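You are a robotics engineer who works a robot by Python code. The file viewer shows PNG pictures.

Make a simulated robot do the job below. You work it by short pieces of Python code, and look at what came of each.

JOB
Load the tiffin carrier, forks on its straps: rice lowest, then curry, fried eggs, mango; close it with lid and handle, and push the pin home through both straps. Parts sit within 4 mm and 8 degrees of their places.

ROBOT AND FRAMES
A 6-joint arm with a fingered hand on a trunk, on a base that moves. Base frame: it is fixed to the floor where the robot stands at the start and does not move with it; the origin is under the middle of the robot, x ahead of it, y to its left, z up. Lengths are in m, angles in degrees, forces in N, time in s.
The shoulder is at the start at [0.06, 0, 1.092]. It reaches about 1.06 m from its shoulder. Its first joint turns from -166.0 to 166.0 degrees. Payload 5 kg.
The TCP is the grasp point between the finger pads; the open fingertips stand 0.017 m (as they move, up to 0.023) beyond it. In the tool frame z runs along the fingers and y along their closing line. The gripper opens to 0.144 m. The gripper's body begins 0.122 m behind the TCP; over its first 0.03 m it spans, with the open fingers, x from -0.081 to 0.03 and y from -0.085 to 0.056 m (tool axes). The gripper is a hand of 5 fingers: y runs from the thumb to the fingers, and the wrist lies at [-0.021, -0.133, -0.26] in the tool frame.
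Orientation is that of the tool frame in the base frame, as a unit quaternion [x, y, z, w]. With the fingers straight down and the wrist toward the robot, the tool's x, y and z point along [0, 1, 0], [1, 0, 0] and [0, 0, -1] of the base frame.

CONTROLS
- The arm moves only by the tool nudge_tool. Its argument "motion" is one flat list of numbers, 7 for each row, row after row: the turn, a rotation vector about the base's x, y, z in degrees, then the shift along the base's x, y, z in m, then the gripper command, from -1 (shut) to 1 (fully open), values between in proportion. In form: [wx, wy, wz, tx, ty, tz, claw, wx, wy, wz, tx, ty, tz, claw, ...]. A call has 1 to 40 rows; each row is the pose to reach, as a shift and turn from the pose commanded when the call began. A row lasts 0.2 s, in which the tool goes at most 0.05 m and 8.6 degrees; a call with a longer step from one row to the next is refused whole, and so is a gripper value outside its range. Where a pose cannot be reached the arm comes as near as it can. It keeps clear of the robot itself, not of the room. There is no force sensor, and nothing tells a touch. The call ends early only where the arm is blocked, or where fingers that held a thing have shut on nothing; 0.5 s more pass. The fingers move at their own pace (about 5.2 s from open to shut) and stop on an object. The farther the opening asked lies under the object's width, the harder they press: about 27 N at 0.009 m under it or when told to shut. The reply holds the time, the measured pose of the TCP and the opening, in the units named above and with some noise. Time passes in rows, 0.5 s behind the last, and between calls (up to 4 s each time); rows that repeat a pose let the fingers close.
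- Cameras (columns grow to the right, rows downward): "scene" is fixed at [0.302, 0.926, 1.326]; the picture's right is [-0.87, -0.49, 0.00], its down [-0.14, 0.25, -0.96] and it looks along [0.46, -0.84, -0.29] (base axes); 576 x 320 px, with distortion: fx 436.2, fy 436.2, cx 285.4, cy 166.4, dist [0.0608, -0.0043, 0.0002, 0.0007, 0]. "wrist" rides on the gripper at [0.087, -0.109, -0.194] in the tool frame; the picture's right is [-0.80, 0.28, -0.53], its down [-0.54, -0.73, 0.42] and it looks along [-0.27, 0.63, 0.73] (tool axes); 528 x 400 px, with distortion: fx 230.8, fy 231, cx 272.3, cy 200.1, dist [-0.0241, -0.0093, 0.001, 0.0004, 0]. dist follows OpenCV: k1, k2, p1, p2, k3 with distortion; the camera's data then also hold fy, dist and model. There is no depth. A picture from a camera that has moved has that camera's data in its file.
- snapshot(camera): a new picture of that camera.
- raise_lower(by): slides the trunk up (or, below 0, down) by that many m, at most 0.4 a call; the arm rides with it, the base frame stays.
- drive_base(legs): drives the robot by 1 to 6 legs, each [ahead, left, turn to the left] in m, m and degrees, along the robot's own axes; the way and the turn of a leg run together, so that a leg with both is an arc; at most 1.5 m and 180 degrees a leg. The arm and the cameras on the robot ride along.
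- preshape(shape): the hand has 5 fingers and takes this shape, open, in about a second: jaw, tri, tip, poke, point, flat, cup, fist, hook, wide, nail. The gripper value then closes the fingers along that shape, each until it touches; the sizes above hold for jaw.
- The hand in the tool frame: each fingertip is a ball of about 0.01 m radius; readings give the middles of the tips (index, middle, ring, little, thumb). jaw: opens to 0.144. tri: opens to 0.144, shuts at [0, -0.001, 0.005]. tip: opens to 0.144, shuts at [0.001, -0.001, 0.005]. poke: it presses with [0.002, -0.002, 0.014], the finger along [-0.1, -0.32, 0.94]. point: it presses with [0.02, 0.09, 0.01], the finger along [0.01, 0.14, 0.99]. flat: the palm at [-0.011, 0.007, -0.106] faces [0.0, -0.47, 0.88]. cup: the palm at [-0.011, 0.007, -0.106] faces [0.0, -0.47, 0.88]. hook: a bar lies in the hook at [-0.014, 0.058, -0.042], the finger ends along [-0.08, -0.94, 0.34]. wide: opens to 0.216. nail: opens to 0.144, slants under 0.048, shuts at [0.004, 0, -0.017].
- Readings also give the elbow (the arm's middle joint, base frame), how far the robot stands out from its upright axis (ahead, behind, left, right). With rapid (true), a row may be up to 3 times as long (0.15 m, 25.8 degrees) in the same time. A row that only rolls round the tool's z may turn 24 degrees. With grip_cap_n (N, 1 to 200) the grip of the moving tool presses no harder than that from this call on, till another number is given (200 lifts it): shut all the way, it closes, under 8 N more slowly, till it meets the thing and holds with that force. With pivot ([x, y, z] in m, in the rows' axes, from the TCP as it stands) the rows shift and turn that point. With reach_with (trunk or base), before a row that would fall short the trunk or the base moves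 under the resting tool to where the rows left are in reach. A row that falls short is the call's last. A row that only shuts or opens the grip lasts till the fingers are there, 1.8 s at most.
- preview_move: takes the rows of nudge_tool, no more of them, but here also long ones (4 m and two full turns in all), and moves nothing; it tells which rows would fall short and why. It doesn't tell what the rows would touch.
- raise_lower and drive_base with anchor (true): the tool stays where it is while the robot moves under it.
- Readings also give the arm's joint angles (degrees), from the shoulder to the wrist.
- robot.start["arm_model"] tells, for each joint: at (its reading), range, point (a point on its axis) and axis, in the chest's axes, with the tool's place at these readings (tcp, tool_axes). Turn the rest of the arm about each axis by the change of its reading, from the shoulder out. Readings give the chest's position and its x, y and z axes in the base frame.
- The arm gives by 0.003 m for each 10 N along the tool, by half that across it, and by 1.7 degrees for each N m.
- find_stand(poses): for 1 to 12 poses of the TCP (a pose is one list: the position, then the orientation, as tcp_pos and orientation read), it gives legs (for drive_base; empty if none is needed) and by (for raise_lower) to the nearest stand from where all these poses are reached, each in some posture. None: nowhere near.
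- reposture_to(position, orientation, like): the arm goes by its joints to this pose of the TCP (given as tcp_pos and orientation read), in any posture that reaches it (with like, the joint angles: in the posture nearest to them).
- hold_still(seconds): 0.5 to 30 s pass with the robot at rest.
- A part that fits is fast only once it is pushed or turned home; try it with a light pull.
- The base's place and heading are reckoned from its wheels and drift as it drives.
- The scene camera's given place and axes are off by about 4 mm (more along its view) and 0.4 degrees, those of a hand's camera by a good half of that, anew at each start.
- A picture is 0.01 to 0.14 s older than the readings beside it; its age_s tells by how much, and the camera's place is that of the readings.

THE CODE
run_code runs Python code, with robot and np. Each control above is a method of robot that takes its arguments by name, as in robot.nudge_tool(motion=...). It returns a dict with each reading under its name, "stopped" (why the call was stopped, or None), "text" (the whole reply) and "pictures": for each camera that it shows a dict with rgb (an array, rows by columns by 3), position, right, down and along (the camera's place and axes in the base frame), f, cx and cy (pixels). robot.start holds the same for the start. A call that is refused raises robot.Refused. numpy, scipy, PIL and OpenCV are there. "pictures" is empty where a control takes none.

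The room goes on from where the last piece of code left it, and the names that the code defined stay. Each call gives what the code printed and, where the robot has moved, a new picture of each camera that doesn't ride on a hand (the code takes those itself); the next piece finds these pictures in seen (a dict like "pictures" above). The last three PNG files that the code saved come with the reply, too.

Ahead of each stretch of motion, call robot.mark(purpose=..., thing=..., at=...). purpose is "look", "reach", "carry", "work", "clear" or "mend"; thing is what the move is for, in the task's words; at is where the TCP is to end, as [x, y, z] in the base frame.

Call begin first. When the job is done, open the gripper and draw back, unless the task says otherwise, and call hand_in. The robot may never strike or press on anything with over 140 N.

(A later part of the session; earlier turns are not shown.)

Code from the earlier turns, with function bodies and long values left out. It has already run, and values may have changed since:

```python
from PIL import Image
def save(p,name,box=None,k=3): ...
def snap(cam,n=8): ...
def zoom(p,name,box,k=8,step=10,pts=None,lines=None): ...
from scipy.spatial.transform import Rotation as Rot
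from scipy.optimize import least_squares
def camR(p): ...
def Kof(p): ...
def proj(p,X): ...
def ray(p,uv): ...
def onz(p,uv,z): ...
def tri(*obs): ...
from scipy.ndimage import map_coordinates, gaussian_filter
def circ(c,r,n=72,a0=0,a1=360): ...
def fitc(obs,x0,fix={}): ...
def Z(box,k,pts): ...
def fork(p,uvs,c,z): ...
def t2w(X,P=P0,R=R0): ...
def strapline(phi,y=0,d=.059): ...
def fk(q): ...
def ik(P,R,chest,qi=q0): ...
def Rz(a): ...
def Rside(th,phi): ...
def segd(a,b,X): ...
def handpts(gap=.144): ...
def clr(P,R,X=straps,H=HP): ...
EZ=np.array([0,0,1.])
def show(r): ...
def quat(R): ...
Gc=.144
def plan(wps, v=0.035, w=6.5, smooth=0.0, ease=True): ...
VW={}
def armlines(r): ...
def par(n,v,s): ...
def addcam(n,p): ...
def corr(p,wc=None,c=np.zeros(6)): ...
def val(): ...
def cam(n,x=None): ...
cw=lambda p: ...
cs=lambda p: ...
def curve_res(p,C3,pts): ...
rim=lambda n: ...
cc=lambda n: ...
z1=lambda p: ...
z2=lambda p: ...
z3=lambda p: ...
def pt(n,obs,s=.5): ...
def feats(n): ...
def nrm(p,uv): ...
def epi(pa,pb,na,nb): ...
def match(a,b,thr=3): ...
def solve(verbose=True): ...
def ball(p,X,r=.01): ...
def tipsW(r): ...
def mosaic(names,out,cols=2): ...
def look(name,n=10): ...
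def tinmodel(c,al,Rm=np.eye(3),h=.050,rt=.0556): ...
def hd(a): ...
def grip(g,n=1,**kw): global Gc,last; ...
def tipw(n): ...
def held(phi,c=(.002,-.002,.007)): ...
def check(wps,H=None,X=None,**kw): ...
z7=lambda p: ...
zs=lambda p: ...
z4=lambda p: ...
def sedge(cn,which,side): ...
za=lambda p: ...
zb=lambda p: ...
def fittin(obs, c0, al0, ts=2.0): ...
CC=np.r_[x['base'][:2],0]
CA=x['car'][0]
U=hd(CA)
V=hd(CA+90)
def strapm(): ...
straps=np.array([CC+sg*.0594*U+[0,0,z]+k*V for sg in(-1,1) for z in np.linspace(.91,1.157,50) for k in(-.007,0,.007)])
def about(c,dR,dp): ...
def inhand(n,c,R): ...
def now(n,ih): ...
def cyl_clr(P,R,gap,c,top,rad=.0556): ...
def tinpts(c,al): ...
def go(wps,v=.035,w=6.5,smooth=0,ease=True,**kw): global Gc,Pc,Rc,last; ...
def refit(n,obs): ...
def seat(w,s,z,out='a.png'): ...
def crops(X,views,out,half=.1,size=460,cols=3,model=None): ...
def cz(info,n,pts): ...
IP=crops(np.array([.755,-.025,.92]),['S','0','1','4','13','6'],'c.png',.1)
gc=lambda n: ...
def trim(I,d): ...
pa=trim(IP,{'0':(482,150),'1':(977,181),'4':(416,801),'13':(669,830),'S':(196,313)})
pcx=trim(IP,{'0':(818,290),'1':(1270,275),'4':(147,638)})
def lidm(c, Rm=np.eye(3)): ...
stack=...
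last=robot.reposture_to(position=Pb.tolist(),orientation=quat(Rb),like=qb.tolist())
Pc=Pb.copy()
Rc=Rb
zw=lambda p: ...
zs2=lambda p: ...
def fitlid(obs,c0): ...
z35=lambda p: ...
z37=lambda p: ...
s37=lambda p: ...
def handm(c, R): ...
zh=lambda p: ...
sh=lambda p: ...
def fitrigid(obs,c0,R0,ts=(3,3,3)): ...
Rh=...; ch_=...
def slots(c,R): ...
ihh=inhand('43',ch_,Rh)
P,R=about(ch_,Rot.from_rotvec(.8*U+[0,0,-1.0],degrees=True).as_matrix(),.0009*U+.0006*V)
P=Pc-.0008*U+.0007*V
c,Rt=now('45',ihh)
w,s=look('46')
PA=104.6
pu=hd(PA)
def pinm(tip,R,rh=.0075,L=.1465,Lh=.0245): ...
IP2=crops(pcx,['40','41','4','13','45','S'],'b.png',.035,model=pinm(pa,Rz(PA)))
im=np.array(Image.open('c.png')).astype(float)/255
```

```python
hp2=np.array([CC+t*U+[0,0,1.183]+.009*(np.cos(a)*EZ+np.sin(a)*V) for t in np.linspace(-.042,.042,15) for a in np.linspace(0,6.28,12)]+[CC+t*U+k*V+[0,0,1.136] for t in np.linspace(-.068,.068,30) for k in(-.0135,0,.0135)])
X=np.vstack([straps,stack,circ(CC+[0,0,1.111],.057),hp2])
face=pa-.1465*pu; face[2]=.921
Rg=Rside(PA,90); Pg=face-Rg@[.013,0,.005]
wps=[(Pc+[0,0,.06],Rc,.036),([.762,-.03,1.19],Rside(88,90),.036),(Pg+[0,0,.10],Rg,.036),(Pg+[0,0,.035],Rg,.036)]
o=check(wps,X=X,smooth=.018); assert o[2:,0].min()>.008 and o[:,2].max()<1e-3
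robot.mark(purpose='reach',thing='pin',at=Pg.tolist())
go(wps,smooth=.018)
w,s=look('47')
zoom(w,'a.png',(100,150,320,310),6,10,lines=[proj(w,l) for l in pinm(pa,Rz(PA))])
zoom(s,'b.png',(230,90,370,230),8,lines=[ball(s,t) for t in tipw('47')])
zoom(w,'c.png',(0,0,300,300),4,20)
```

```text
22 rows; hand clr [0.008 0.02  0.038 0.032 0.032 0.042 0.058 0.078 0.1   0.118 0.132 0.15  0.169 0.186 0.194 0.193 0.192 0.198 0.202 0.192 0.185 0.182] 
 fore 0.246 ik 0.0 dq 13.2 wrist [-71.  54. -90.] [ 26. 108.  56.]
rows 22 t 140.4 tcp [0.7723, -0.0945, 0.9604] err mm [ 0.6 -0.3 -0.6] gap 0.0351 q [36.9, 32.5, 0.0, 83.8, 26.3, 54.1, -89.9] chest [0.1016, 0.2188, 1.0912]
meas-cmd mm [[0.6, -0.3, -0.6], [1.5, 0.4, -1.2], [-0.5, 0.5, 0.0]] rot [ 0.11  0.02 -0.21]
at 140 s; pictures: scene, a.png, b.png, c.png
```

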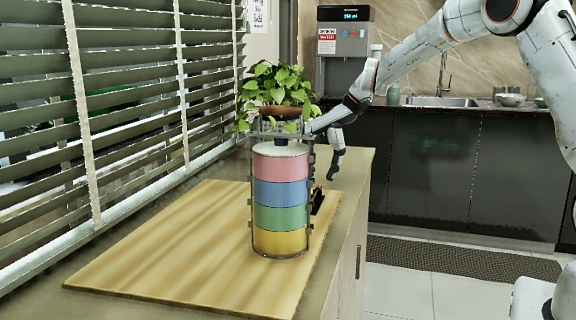

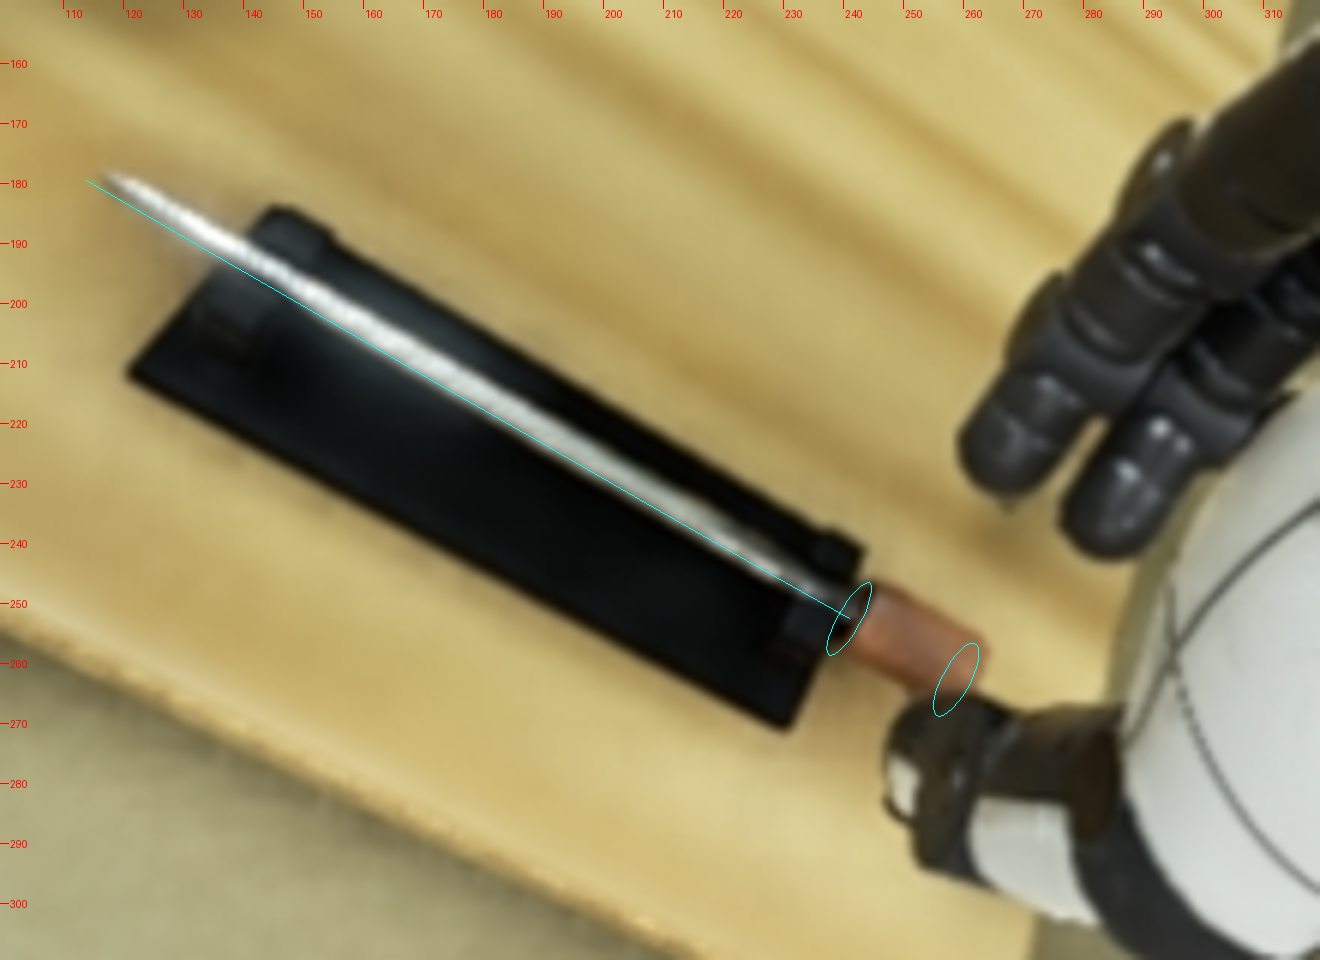

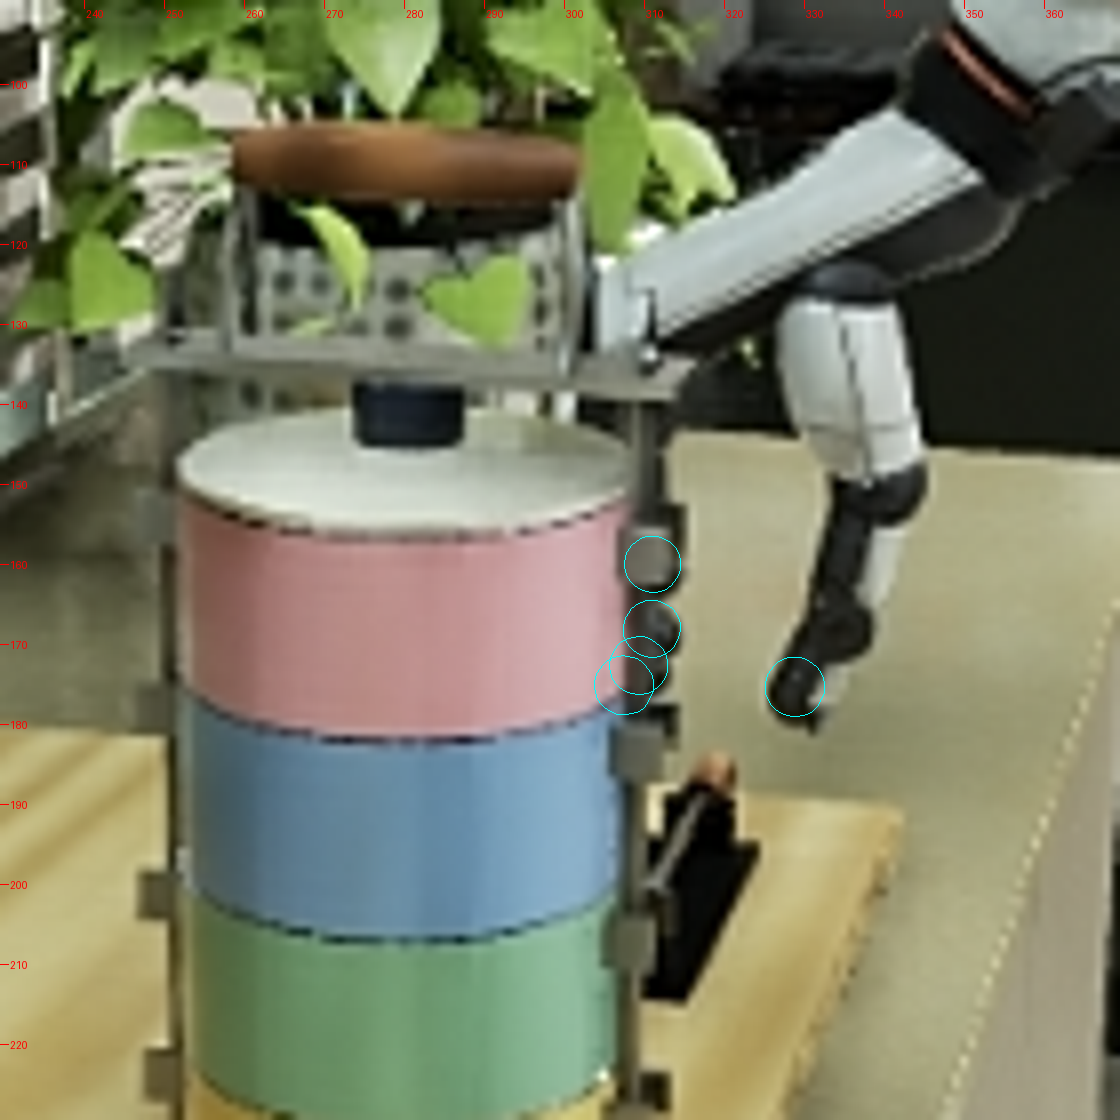

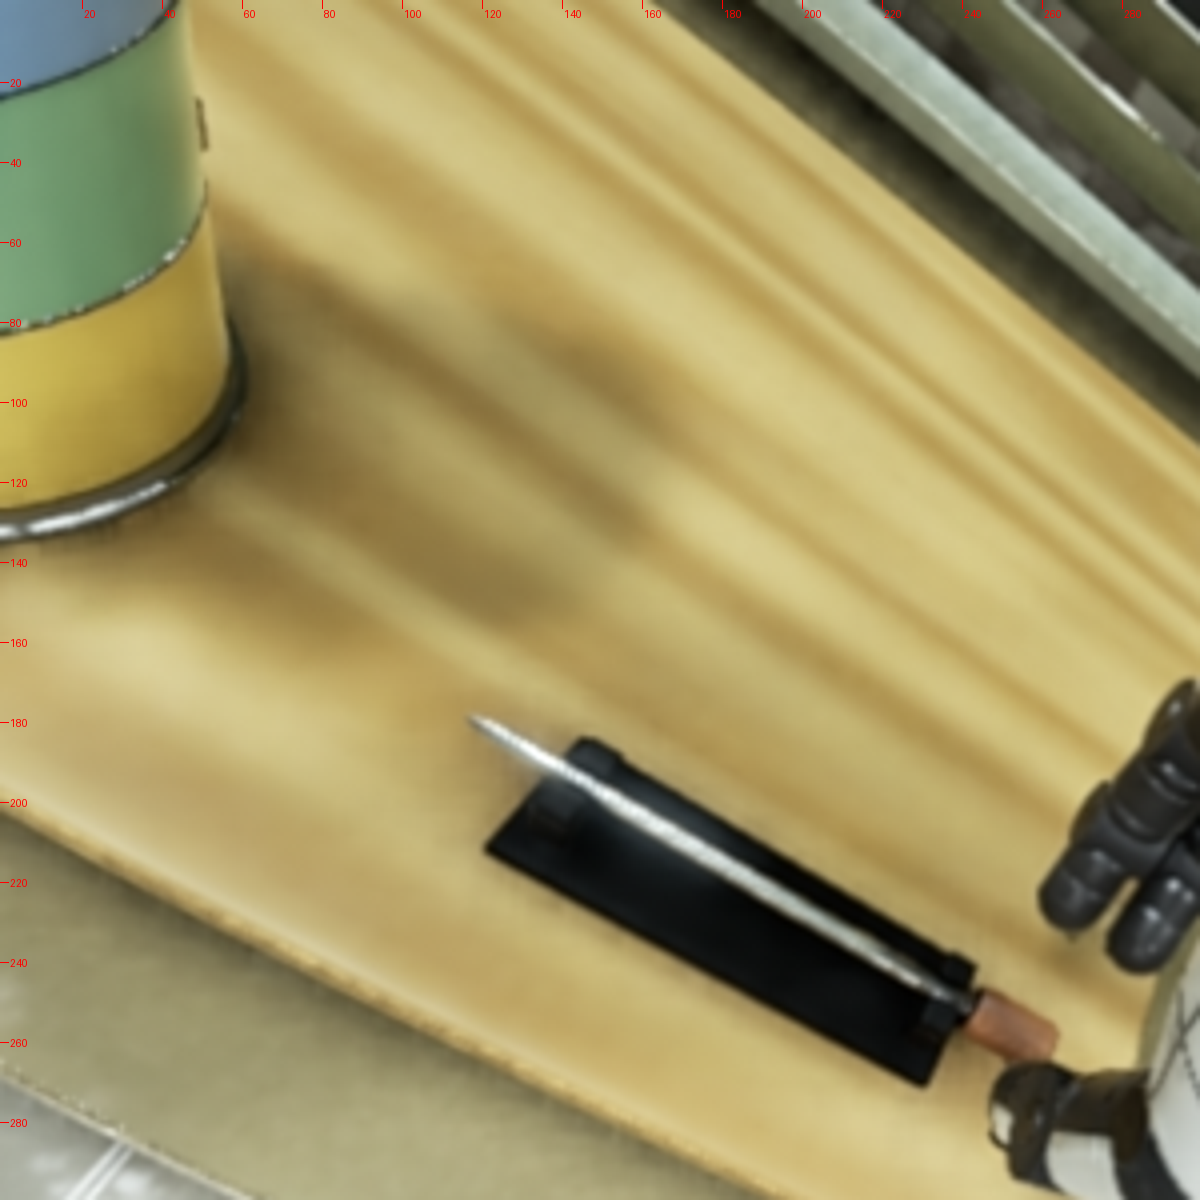

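```python
z47=lambda p:Z((100,150),6,p)
print(tri((w,z47([(98,175)])[0]),(gc('42'),Z((0,200),4,[(316,358)])[0]),(gc('4'),cz(IP,'4',[(416,801)])[0]),(gc('13'),cz(IP,'13',[(669,830)])[0])))
fc,e=tri((w,z47([(856,613)])[0]),(gc('40'),cz(IP2,'40',[(236,240)])[0]),(gc('41'),cz(IP2,'41',[(700,240)])[0]),(gc('4'),cz(IP2,'4',[(1165,240)])[0]),(gc('S'),cz(IP2,'S',[(1180,715)])[0])); print(fc,e,face)
f47=onz(w,z47([(856,613)])[0],fc[2]); t47=onz(w,z47([(98,175)])[0],fc[2]); print(f47,t47,np.linalg.norm(t47-f47),np.degrees(np.arctan2(*(t47-f47)[[1,0]])))
off=VW['47']['P']-Pc
Rg=Rside(104.3,90); Pg=(f47*.7+fc*.3)-Rg@[.013,-.0003,.005]-off
go([(Pg,Rg,.028)],v=.011)
w,s=look('48'); print(VW['48']['tips'],(f47-VW['48']['P'])@VW['48']['R'])
zoom(w,'a.png',(220,190,320,290),10,10,lines=[proj(w,l) for l in pinm(t47,Rz(104.2),L=np.linalg.norm(t47-f47))]+[ball(w,t) for t in tipw('48')])
```

```text
(array([0.7321, 0.0605, 0.9211]), array([-1.6,  0.1,  0.4, -0.7, -1.1, -0. ,  0.1, -0.3]))
[ 0.7689 -0.0819  0.9205] [-0.8  0.9  0.4 -0.4 -0.3 -0.5 -0.3 -0.2 -0.1 -0.2] [ 0.7684 -0.0816  0.921 ]
[ 0.7704 -0.082   0.9205] [0.7335 0.0601 0.9205] 0.1468172471093931 104.54210090595758
rows 6 t 141.8 tcp [0.7732, -0.0956, 0.9266] err mm [ 0.1 -1.   0.7] gap 0.0281 q [36.8, 35.1, 0.0, 84.9, 29.6, 50.9, -92.3] chest [0.1018, 0.2188, 1.0912]
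meas-cmd mm [[0.1, -1.0, 0.7], [1.0, 1.2, -1.3], [0.1, 1.1, -0.1]] rot [0.14 0.13 0.14]
[[ 0.0086  0.0242  0.0062]
 [-0.015   0.0236  0.0048]
 [-0.0393  0.0249  0.0003]
 [-0.0605  0.0286 -0.0167]
 [-0.001  -0.0254  0.0041]] [0.0126 0.0002 0.0053]
at 142 s; pictures: scene, a.png
```

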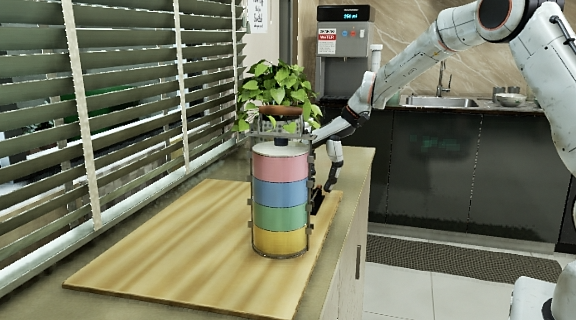

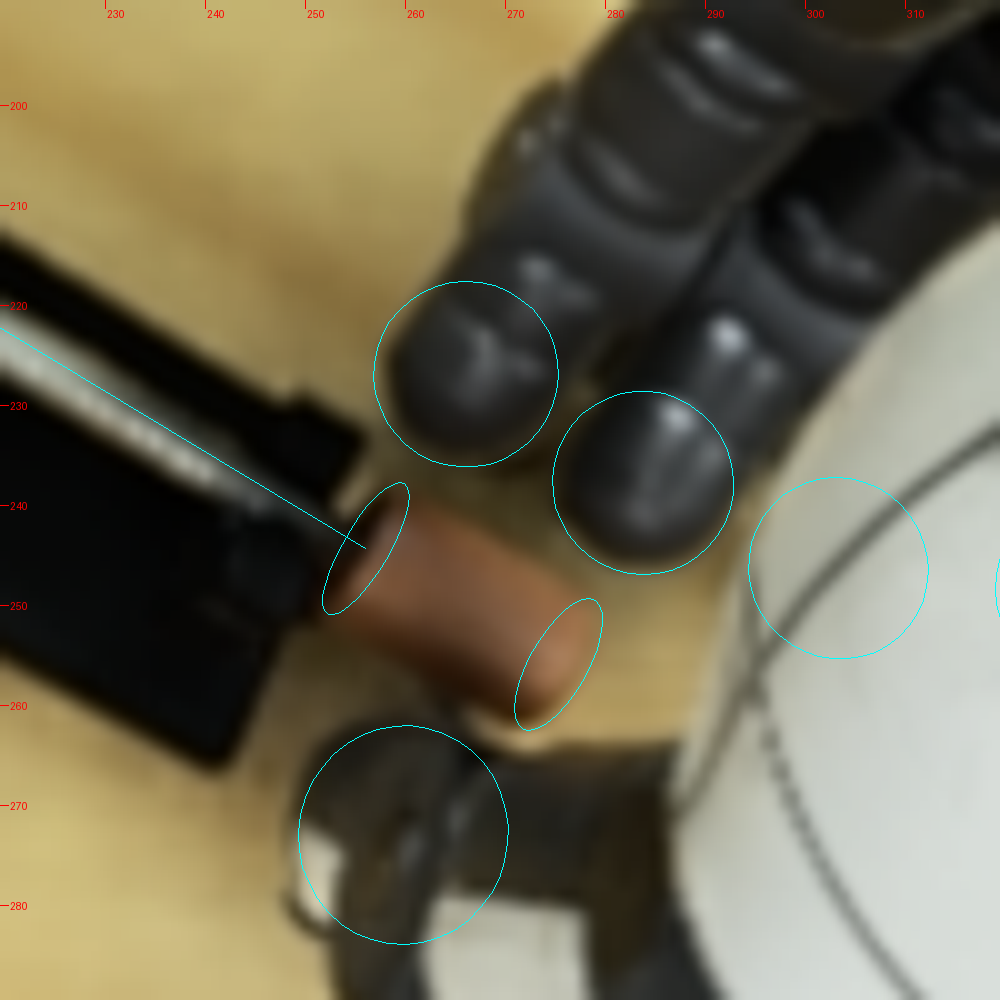

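```python
P=Pc+.001*pu
go([(P,Rc,.022),(P,Rc,.003)],ease=False,grip_cap_n=20)
w,s=look('49'); print(VW['49']['tips'])
PM=pinm(t47,Rz(104.4),L=.1468)
zoom(w,'a.png',(100,140,320,300),6,10,lines=[proj(w,l) for l in PM])
assert last['finger_gap']>.008
robot.mark(purpose='carry',thing='pin',at=(CC-.24*U+[0,0,1.148]).tolist())
go([(Pc+[0,0,.05],Rc,Gc)],v=.012)
w,s=look('50'); print(VW['50']['tips'])
zoom(w,'b.png',(100,140,320,300),6,10,lines=[proj(w,l+[0,0,.05]) for l in PM])
zoom(s,'c.png',(280,120,360,220),10,lines=[proj(s,l+[0,0,.05]) for l in PM])
```

```text
rows 5 t 144.0 tcp [0.7722, -0.0945, 0.9272] err mm [-0.6 -0.8  1.3] gap 0.0189 q [36.7, 34.9, 0.0, 85.1, 29.7, 50.7, -92.3] chest [0.1018, 0.2188, 1.0912]
meas-cmd mm [[-0.6, -0.8, 1.3], [1.2, 0.3, -1.3], [0.6, 1.1, 0.8]] rot [0.11 0.07 0.14]
[[ 0.0082  0.0178  0.0053]
 [-0.0162  0.0176  0.0051]
 [-0.0388  0.0149  0.0005]
 [-0.0601  0.0175 -0.0169]
 [ 0.0014 -0.0135  0.0022]]
rows 7 t 145.7 tcp [0.773, -0.0943, 0.9758] err mm [ 0.2 -0.6 -0.1] gap 0.0145 q [36.7, 31.8, 0.0, 82.7, 24.7, 55.6, -88.7] chest [0.1017, 0.2188, 1.0912]
meas-cmd mm [[0.2, -0.6, -0.1], [1.8, -0.3, -1.2], [0.5, 0.9, -0.2]] rot [0.07 0.05 0.13]
[[ 0.0083  0.0165  0.0048]
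 [-0.0151  0.0179  0.006 ]
 [-0.0389  0.0132  0.0017]
 [-0.0599  0.0159 -0.0163]
 [-0.0004 -0.0128  0.0034]]
at 146 s; pictures: scene, a.png, b.png, c.png
```

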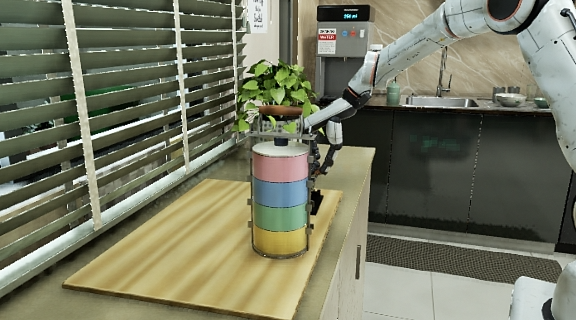

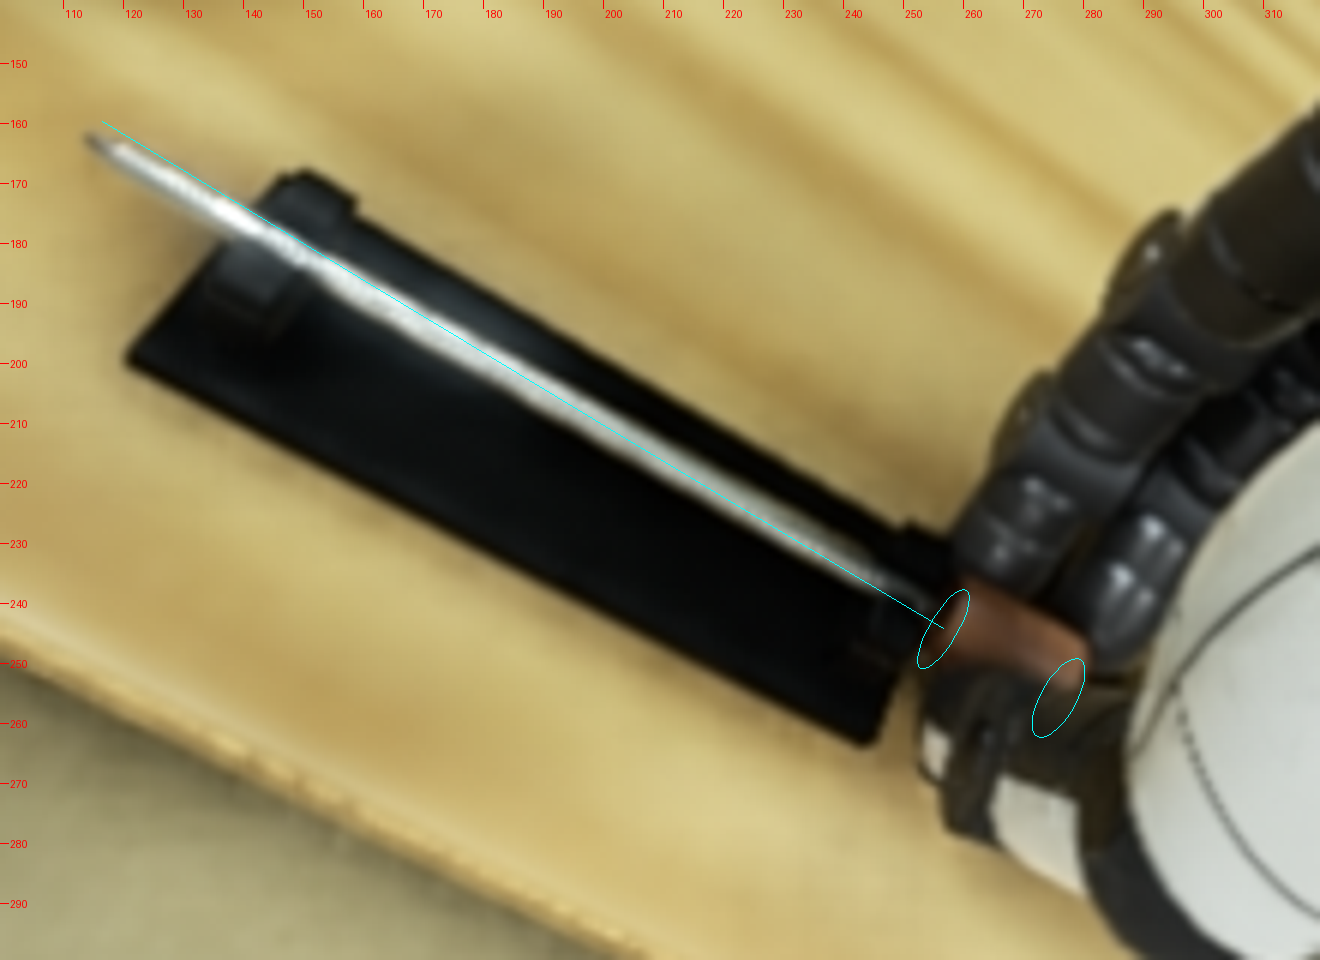

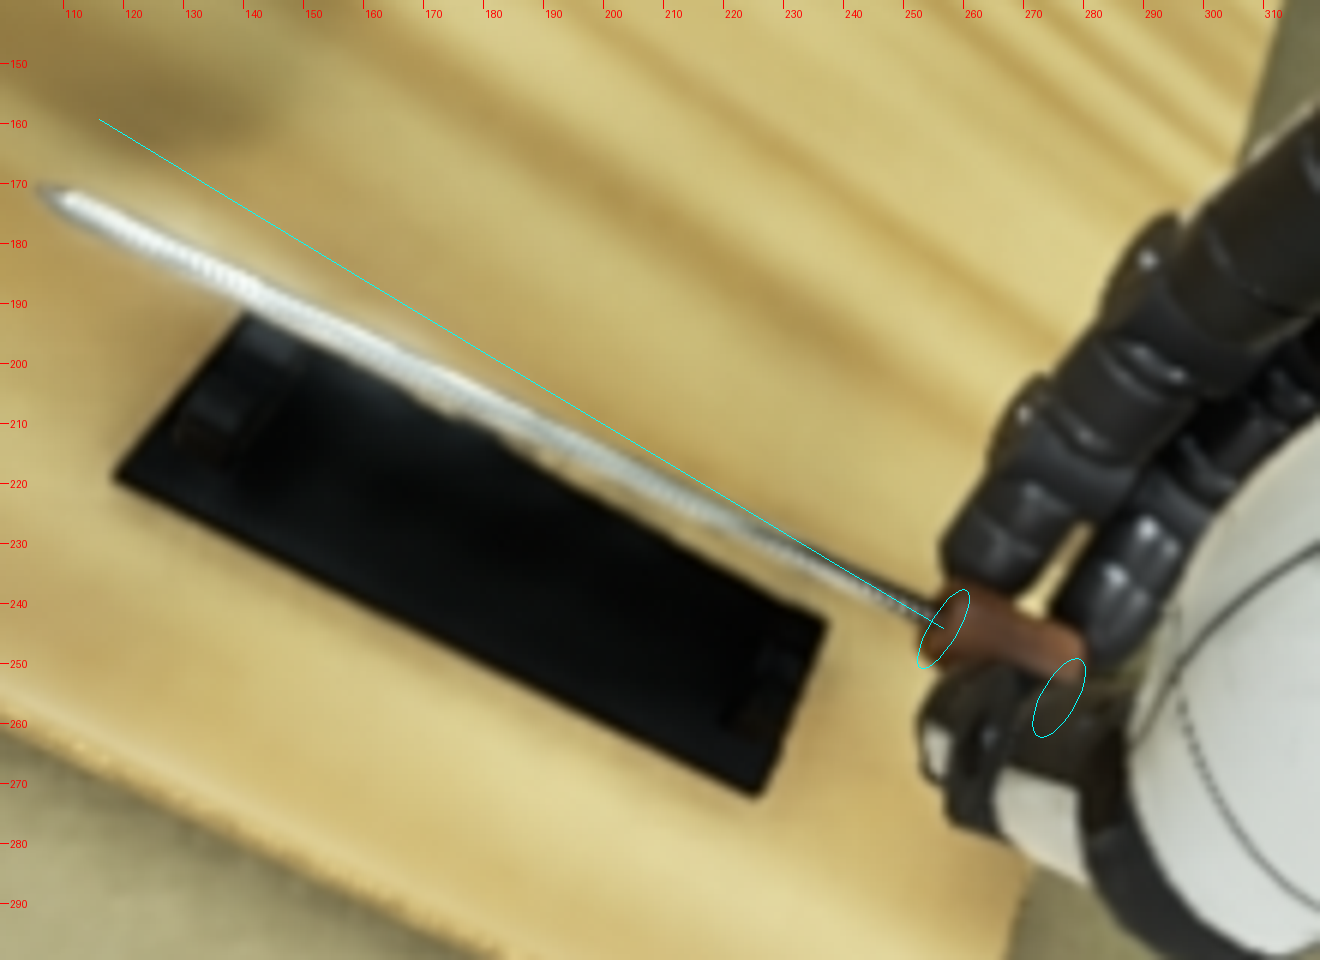

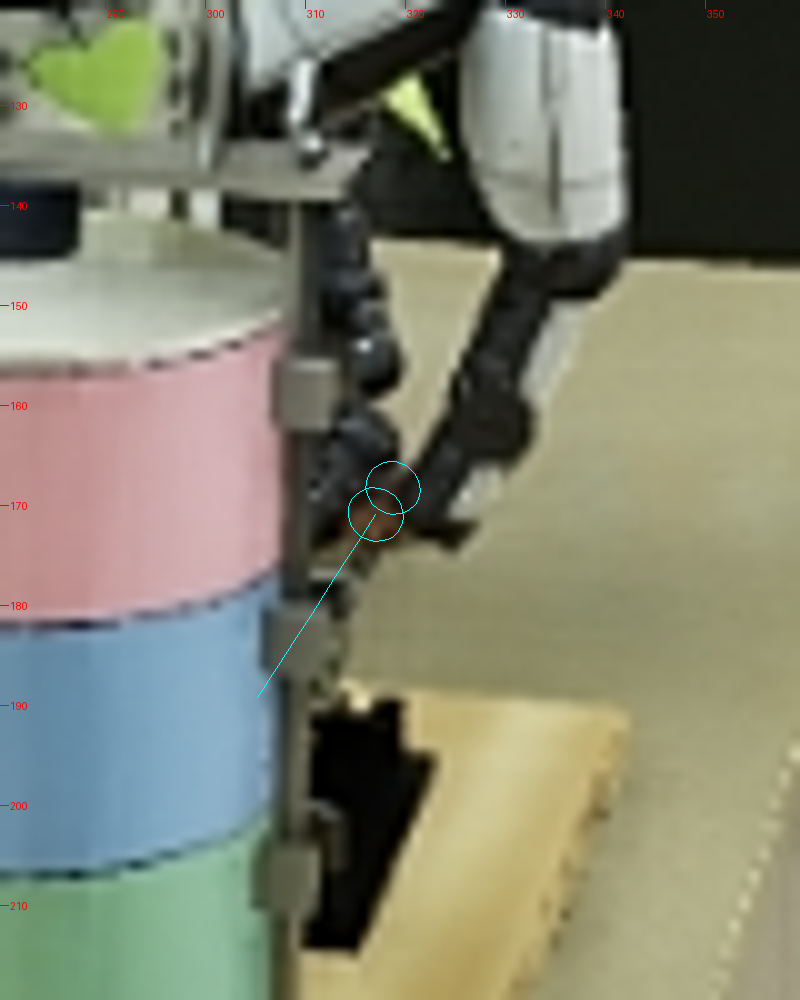

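```python
z50=lambda p:Z((100,140),6,p)
f50=onz(w,z50([(942,624)])[0],.9705); t50=onz(w,z50([(35,187)])[0],.969); print(f50,t50,np.linalg.norm(t50-f50),np.degrees(np.arctan2(*(t50-f50)[[1,0]])))
v=VW['50']; fl=(f50-v['P'])@v['R']; tl=(t50-v['P'])@v['R']; print(fl,tl)
Hp=np.c_[np.linspace(fl,tl,25),np.full(25,.003)]
dy=np.degrees(np.arctan2(*(t50-f50)[[1,0]]))-104.3
HZ=1.1425
Rp=Rside(CA-dy,90); Pp=CC-.095*U+[0,0,HZ+.001]-Rp@tl
wps=[([.74,-.095,1.04],Rside(96,90),Gc),([.57,-.035,1.13],Rside(55,90),Gc),(Pp-.04*V+.002*U,Rside(CA-dy+8,90),Gc),(Pp,Rp,Gc)]
o=check(wps,Hp,X=X,smooth=.03); assert o[:,0].min()>.015 and o[:,2].max()<1e-3
go(wps,smooth=.03)
w,s=look('51',16)
zoom(w,'a.png',(0,70,290,280),4.8,10)
zoom(s,'b.png',(290,105,440,170),9.5)
```

```text
[ 0.7705 -0.0814  0.9705] [0.7208 0.0565 0.969 ] 0.1466575494944699 109.79825983474164
[0.0126 0.0003 0.0051] [ 0.1586 -0.0134  0.0068]
18 rows; hand clr [0.097 0.094 0.09  0.082 0.074 0.068 0.065 0.063 0.062 0.06  0.054 0.045 0.034 0.026 0.022 0.023 0.025 0.025] 
 fore 0.268 ik 0.0 dq 13.8 wrist [-70.  43. -87.] [ 24. 105.  63.]
rows 18 t 149.8 tcp [0.4679, 0.1497, 1.1509] err mm [0.2 0.1 0.6] gap 0.0129 q [-13.3, -29.6, 0.0, 126.2, -70.6, 105.2, 64.0] chest [0.101, 0.2194, 1.0909]
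meas-cmd mm [[0.2, 0.1, 0.6], [1.6, 0.4, -0.6], [1.7, 1.5, 0.5]] rot [-0.42 -0.31  0.07]
at 150 s; pictures: scene, a.png, b.png
```

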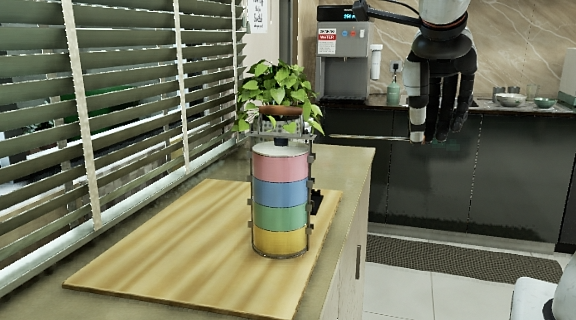

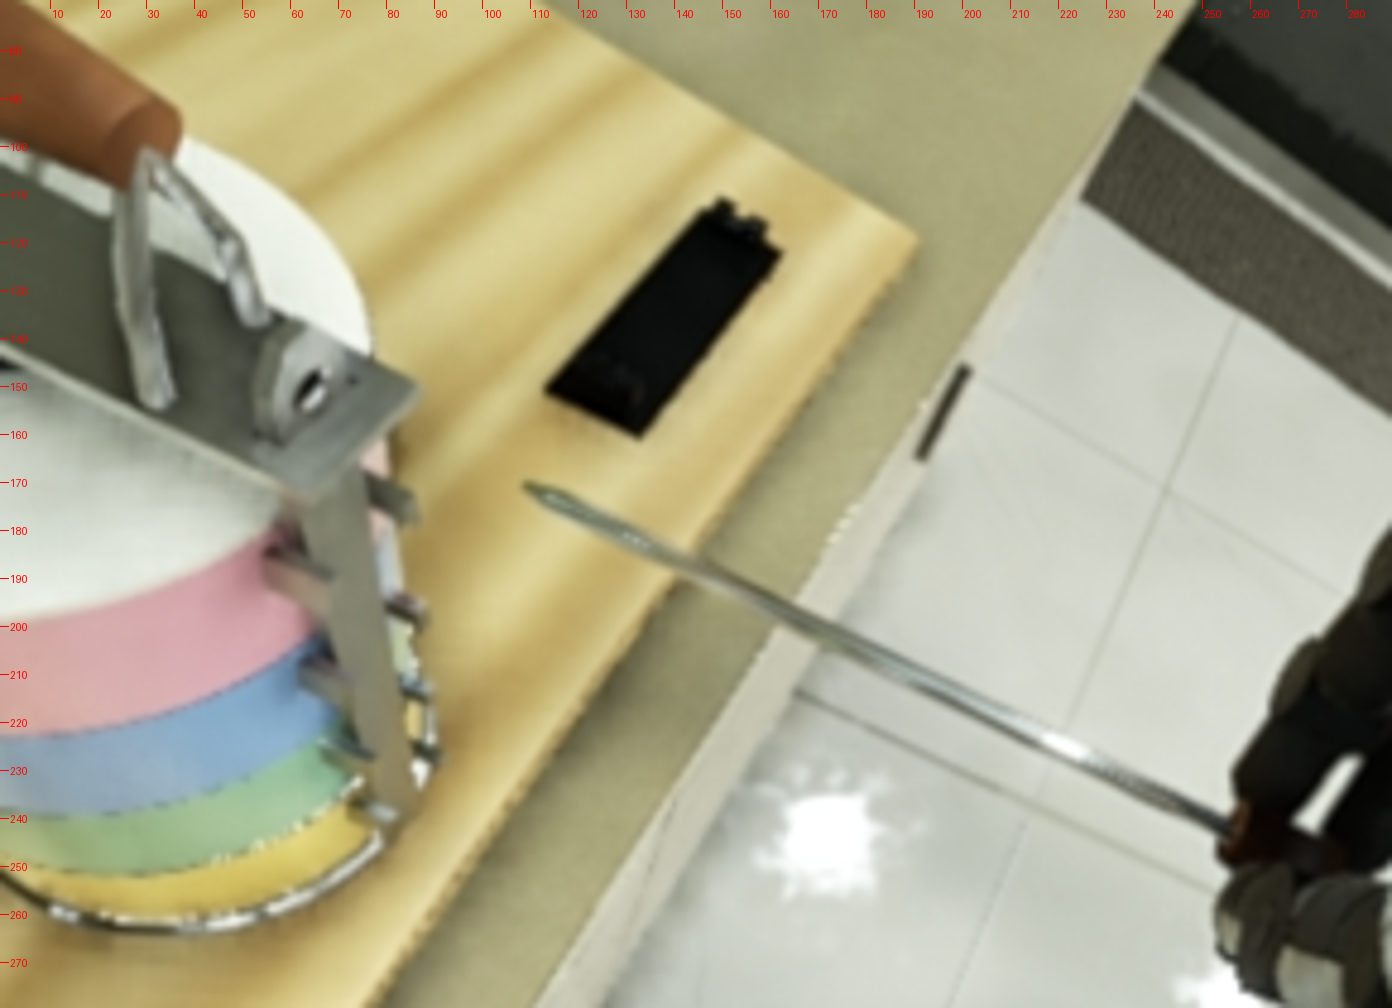

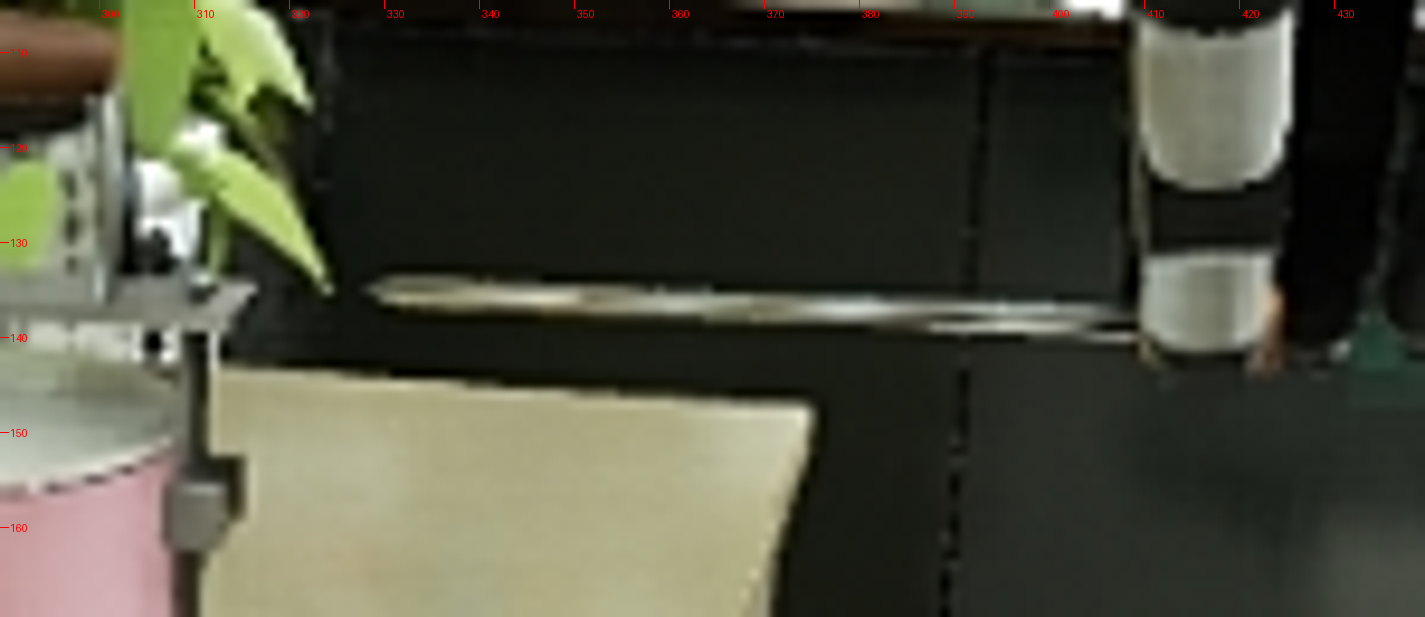

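```python
t=np.linspace(0,2*np.pi,40)
def hole(u,r=.0033,z=HZ): return CC+u*U+[0,0,z]+r*(np.outer(np.cos(t),V)+np.outer(np.sin(t),EZ))
def sface(u):
    return np.array([CC+u*U+[0,0,z]+k*V for k,z in[(-.0075,.95),(-.0075,1.05),(-.0075,1.146),(-.003,1.1565),(.003,1.1565),(.0075,1.146),(.0075,1.05),(.0075,.95)]])
zoom(w,'/tmp/z/a.bmp',(40,122,125,207),8.2,10); zoom(w,'/tmp/z/b.bmp',(40,122,125,207),8.2,10,lines=[proj(w,l) for l in [hole(-.0609),sface(-.0609),handm(CC+[0,0,1.136],Rz(CA))[0]]]); mosaic(['/tmp/z/a.bmp','/tmp/z/b.bmp'],'a.png')
_=crops(CC+.058*U+[0,0,HZ],['10','11','19','26','9','25'],'b.png',.022,model=[hole(.0579),hole(.0609),sface(.0579)])
zoom(s,'c.png',(296,116,356,152),22,5,lines=[proj(s,l) for l in [hole(-.0609),sface(-.0609),handm(CC+[0,0,1.136],Rz(CA))[0],np.array([CC+u*U+[0,0,HZ] for u in(-.06,-.1,-.15)])]])
```

```text
at 150 s; pictures: a.png, b.png, c.png
```

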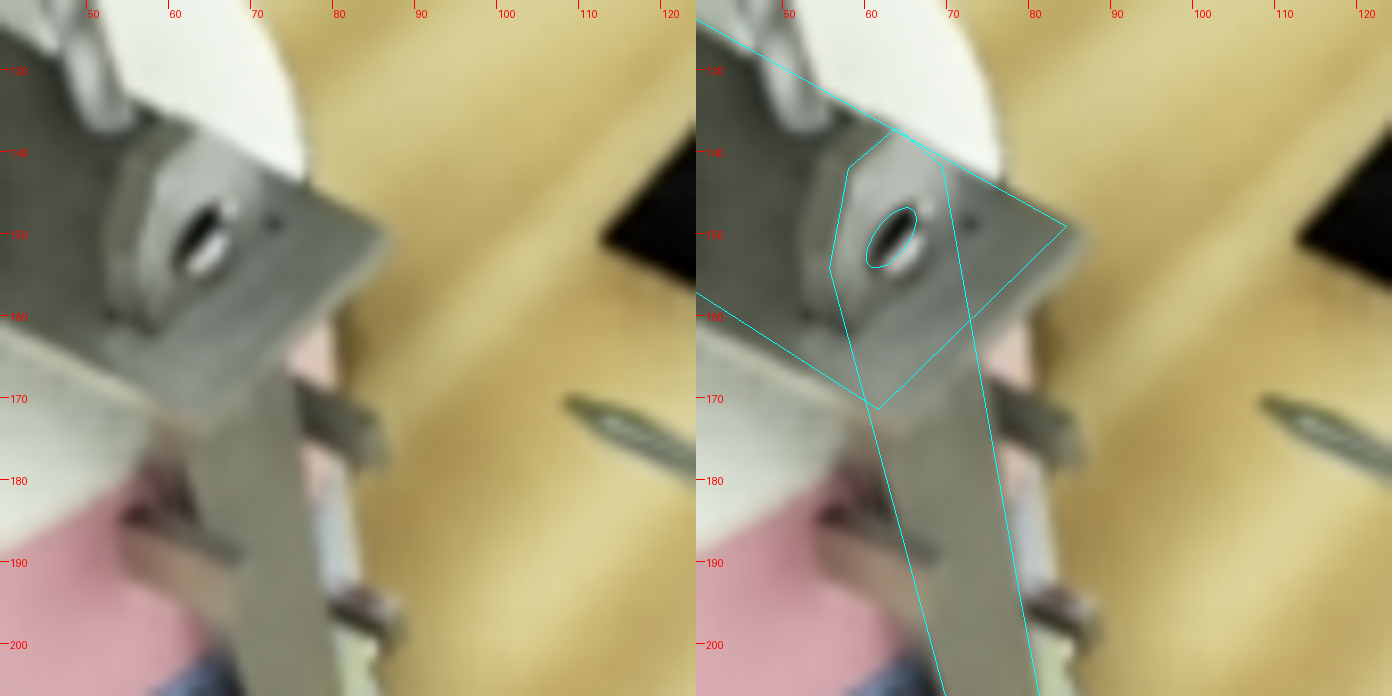

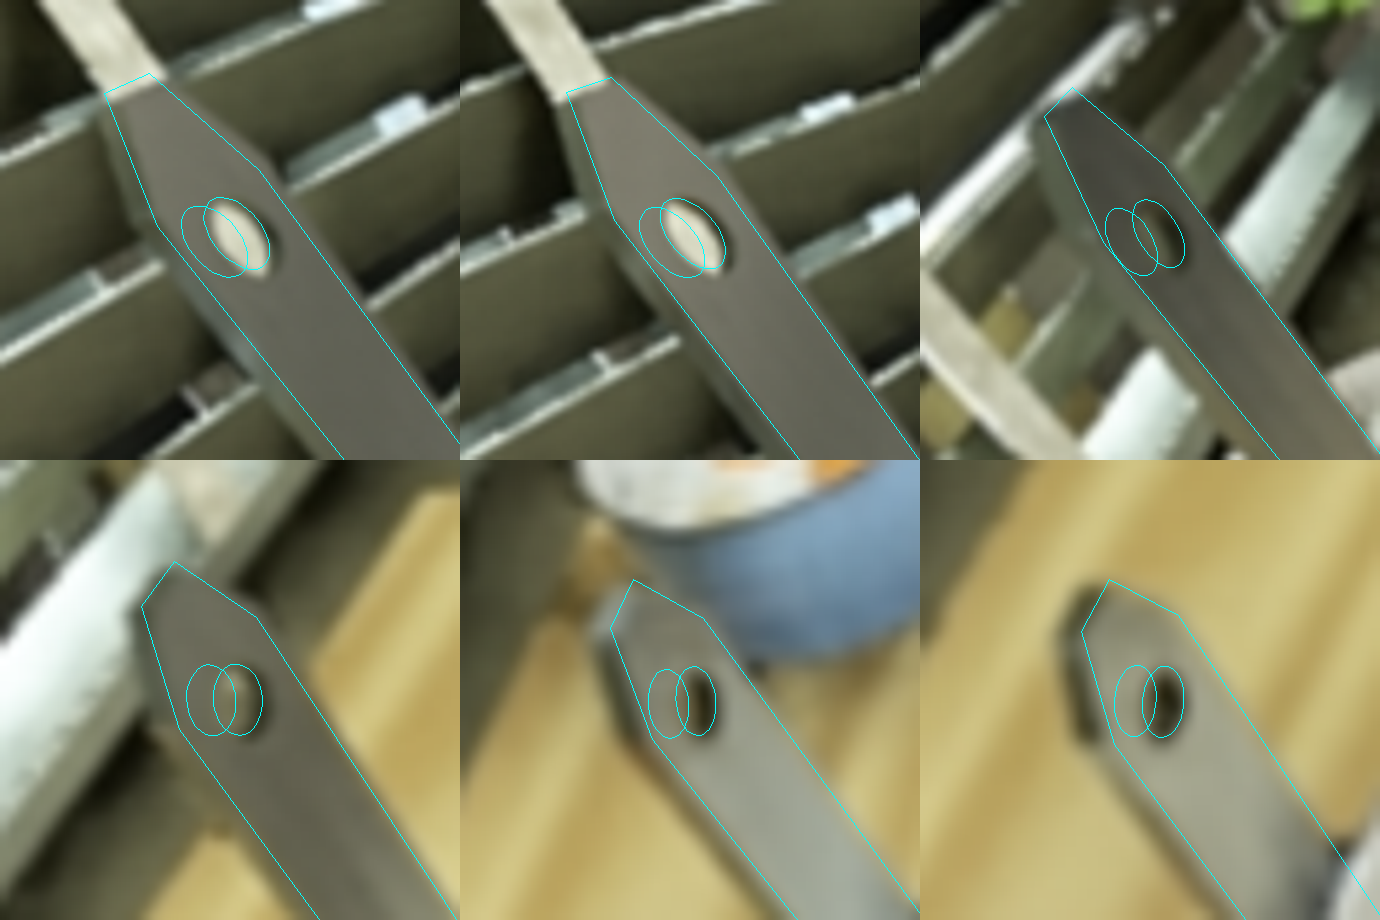

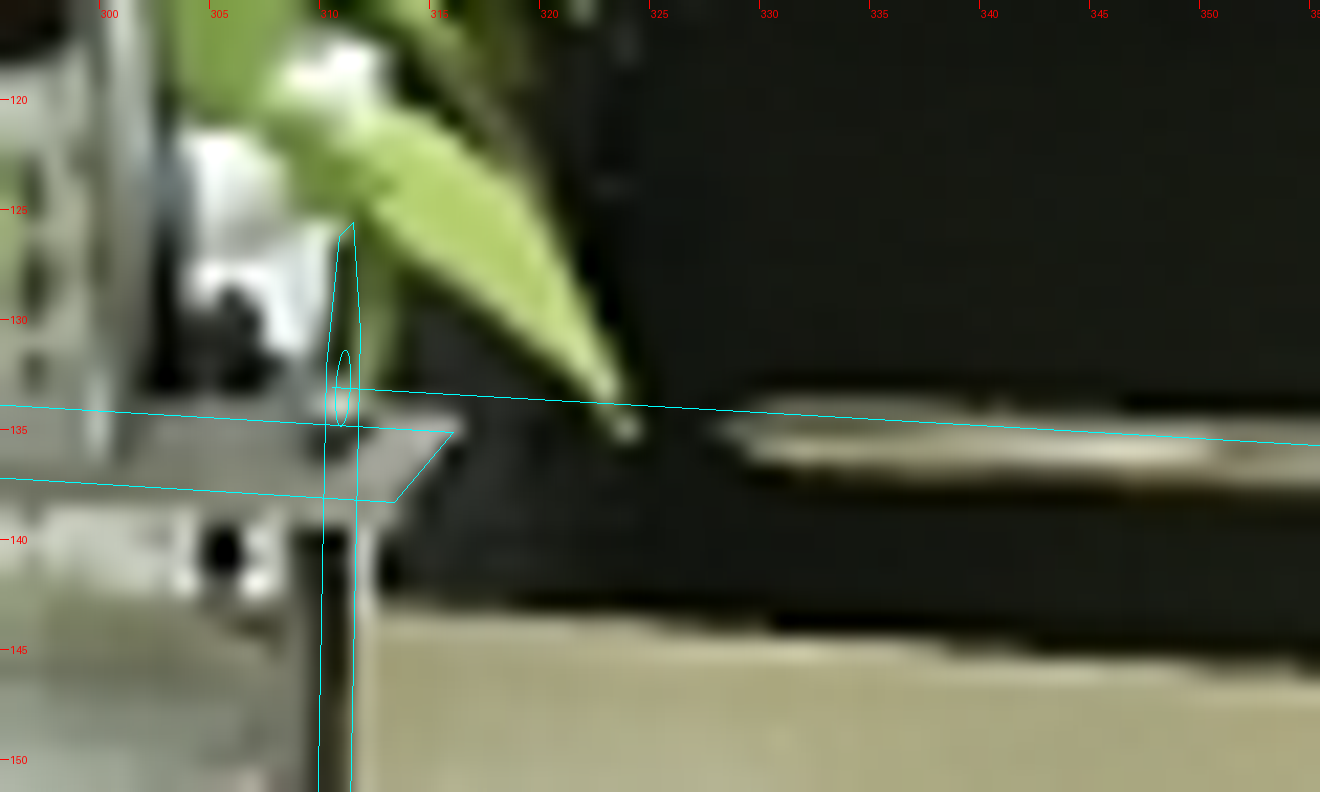

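```python
HZ=1.142
za=lambda p:Z((40,122),8.2,p); z51=lambda p:Z((0,70),4.8,p); s51=lambda p:Z((290,105),9.5,p); sc_=lambda p:Z((296,116),22,p)
edge=lambda u,k:np.array([CC+u*U+k*V+[0,0,z] for z in np.linspace(.91,1.146,20)])
w=refit('51',[(CC-.0609*U+[0,0,HZ],za([(201,241)])[0]),(CC-.0609*U+[0,0,HZ],za([(201,241)])[0]),(edge(-.0609,-.0075),za([(301,440),(318,540)])+z51([(408,730)])),(edge(-.0609,.0075),za([(141,280)])),
 (circ(CC+[0,0,1.0577],.0556,181),z51([(20,735),(130,727),(230,690),(300,643)])),(circ(CC+[0,0,1.0077],.0556,181),z51([(30,811),(130,813),(230,785),(310,737)])),(circ(CC+[0,0,.9577],.0556,181),z51([(60,868),(150,873),(250,845)]))])
def centre(p,A,Bq,fr,hw):
    # middle between the two outer edges of the shaft
    o=[]
    for f in fr:
        X0=A+(Bq-A)*f; u=proj(p,X0); d=proj(p,X0+(Bq-A)*.02)-u; d/=np.linalg.norm(d); n=np.array([-d[1],d[0]]); ss=np.arange(-hw,hw+.01,.1)
        prof=np.mean([[map_coordinates(p['rgb'][...,k].astype(float),((u+j*d)[None]+ss[:,None]*n).T[::-1],order=1) for k in range(3)] for j in np.arange(-3,3.1)],0)
        bg=np.linspace(prof[:,:8].mean(1),prof[:,-8:].mean(1),len(ss)).T; df=np.linalg.norm(prof-bg,axis=0); i=np.where(df>.35*df.max())[0]
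        o.append(u+n*(ss[i[0]]+ss[i[-1]])/2)
    return o
def fitpin(w,s,wl,sl,tipw_=None,tips_=None,facew=None,x0=None):
    def ends(y): return CC+[0,0,HZ]+(y[0]*U+y[1]*V+y[2]*EZ)*1e-3, CC+[0,0,HZ]+((y[0]-146.8)*U+y[3]*V+y[4]*EZ)*1e-3
    def res(y):
        A,Bq=ends(y); Ln=np.linspace(A,Bq,30); o=[curve_res(w,Ln,wl)/.4,curve_res(s,Ln,sl)/.3]
        if tipw_ is not None: o.append((proj(w,A)-tipw_)/.6)
        if tips_ is not None: o.append((proj(s,A)-tips_)/.6)
        if facew is not None: o.append((proj(w,Bq)-facew)/.8)
        return np.concatenate(o)
    r=least_squares(res,x0,loss='soft_l1',jac='3-point'); y=r.x
    at=lambda u:(y[1]+(y[1]-y[3])*(u-y[0])/146.8,y[2]+(y[2]-y[4])*(u-y[0])/146.8)
    print('tip u,v,z',y[:3].round(1),'face v,z',y[3:].round(1),'at near',np.round(at(-59.4),1),'at far',np.round(at(59.4),1),'rms',np.sqrt(np.mean(r.fun**2)).round(2)); return ends(y)
wl=z51([(600,523),(800,621),(1000,716),(1068,747),(1200,815)]); sl=s51([(450,293),(600,299),(750,307),(900,315),(1050,322)])
A,Bq=fitpin(w,s,wl,sl,za([(564,400)])[0],sc_([(712,428)])[0],z50([(942,624)])[0],[-95,0,0,0,0])
wl=centre(w,A,Bq,[.1,.17,.35,.5,.56,.62,.7,.8,.88,.93],6); sl=centre(s,A,Bq,np.linspace(.12,.88,11),4.5)
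A,Bq=fitpin(w,s,wl,sl,za([(564,400)])[0],sc_([(712,428)])[0],z50([(942,624)])[0],[-95,0,0,0,0])
axis=np.array([CC+u*U+[0,0,HZ] for u in np.linspace(-.25,-.06,12)])
zoom(w,'a.png',(40,122,280,260),5.8,10,lines=[proj(w,axis),proj(w,hole(-.0609,.0035,HZ))],pts=wl)
zoom(s,'b.png',(290,115,440,155),9.5,lines=[proj(s,axis)],pts=sl)
```

```text
refit mm [ 0.9 -0.2 -0.3] deg [-0.03 -0.11 -0.03] rms0 2.34 rms 1.28
tip u,v,z [-93.4  -3.7  -1.7] face v,z [-2.8 -0.1] at near [-4.  -2.1] at far [-4.7 -3.5] rms 0.64
tip u,v,z [-93.3  -4.1  -2.3] face v,z [-1.5  0.8] at near [-4.7 -3. ] at far [-6.8 -5.5] rms 0.43
at 150 s; pictures: a.png, b.png
```

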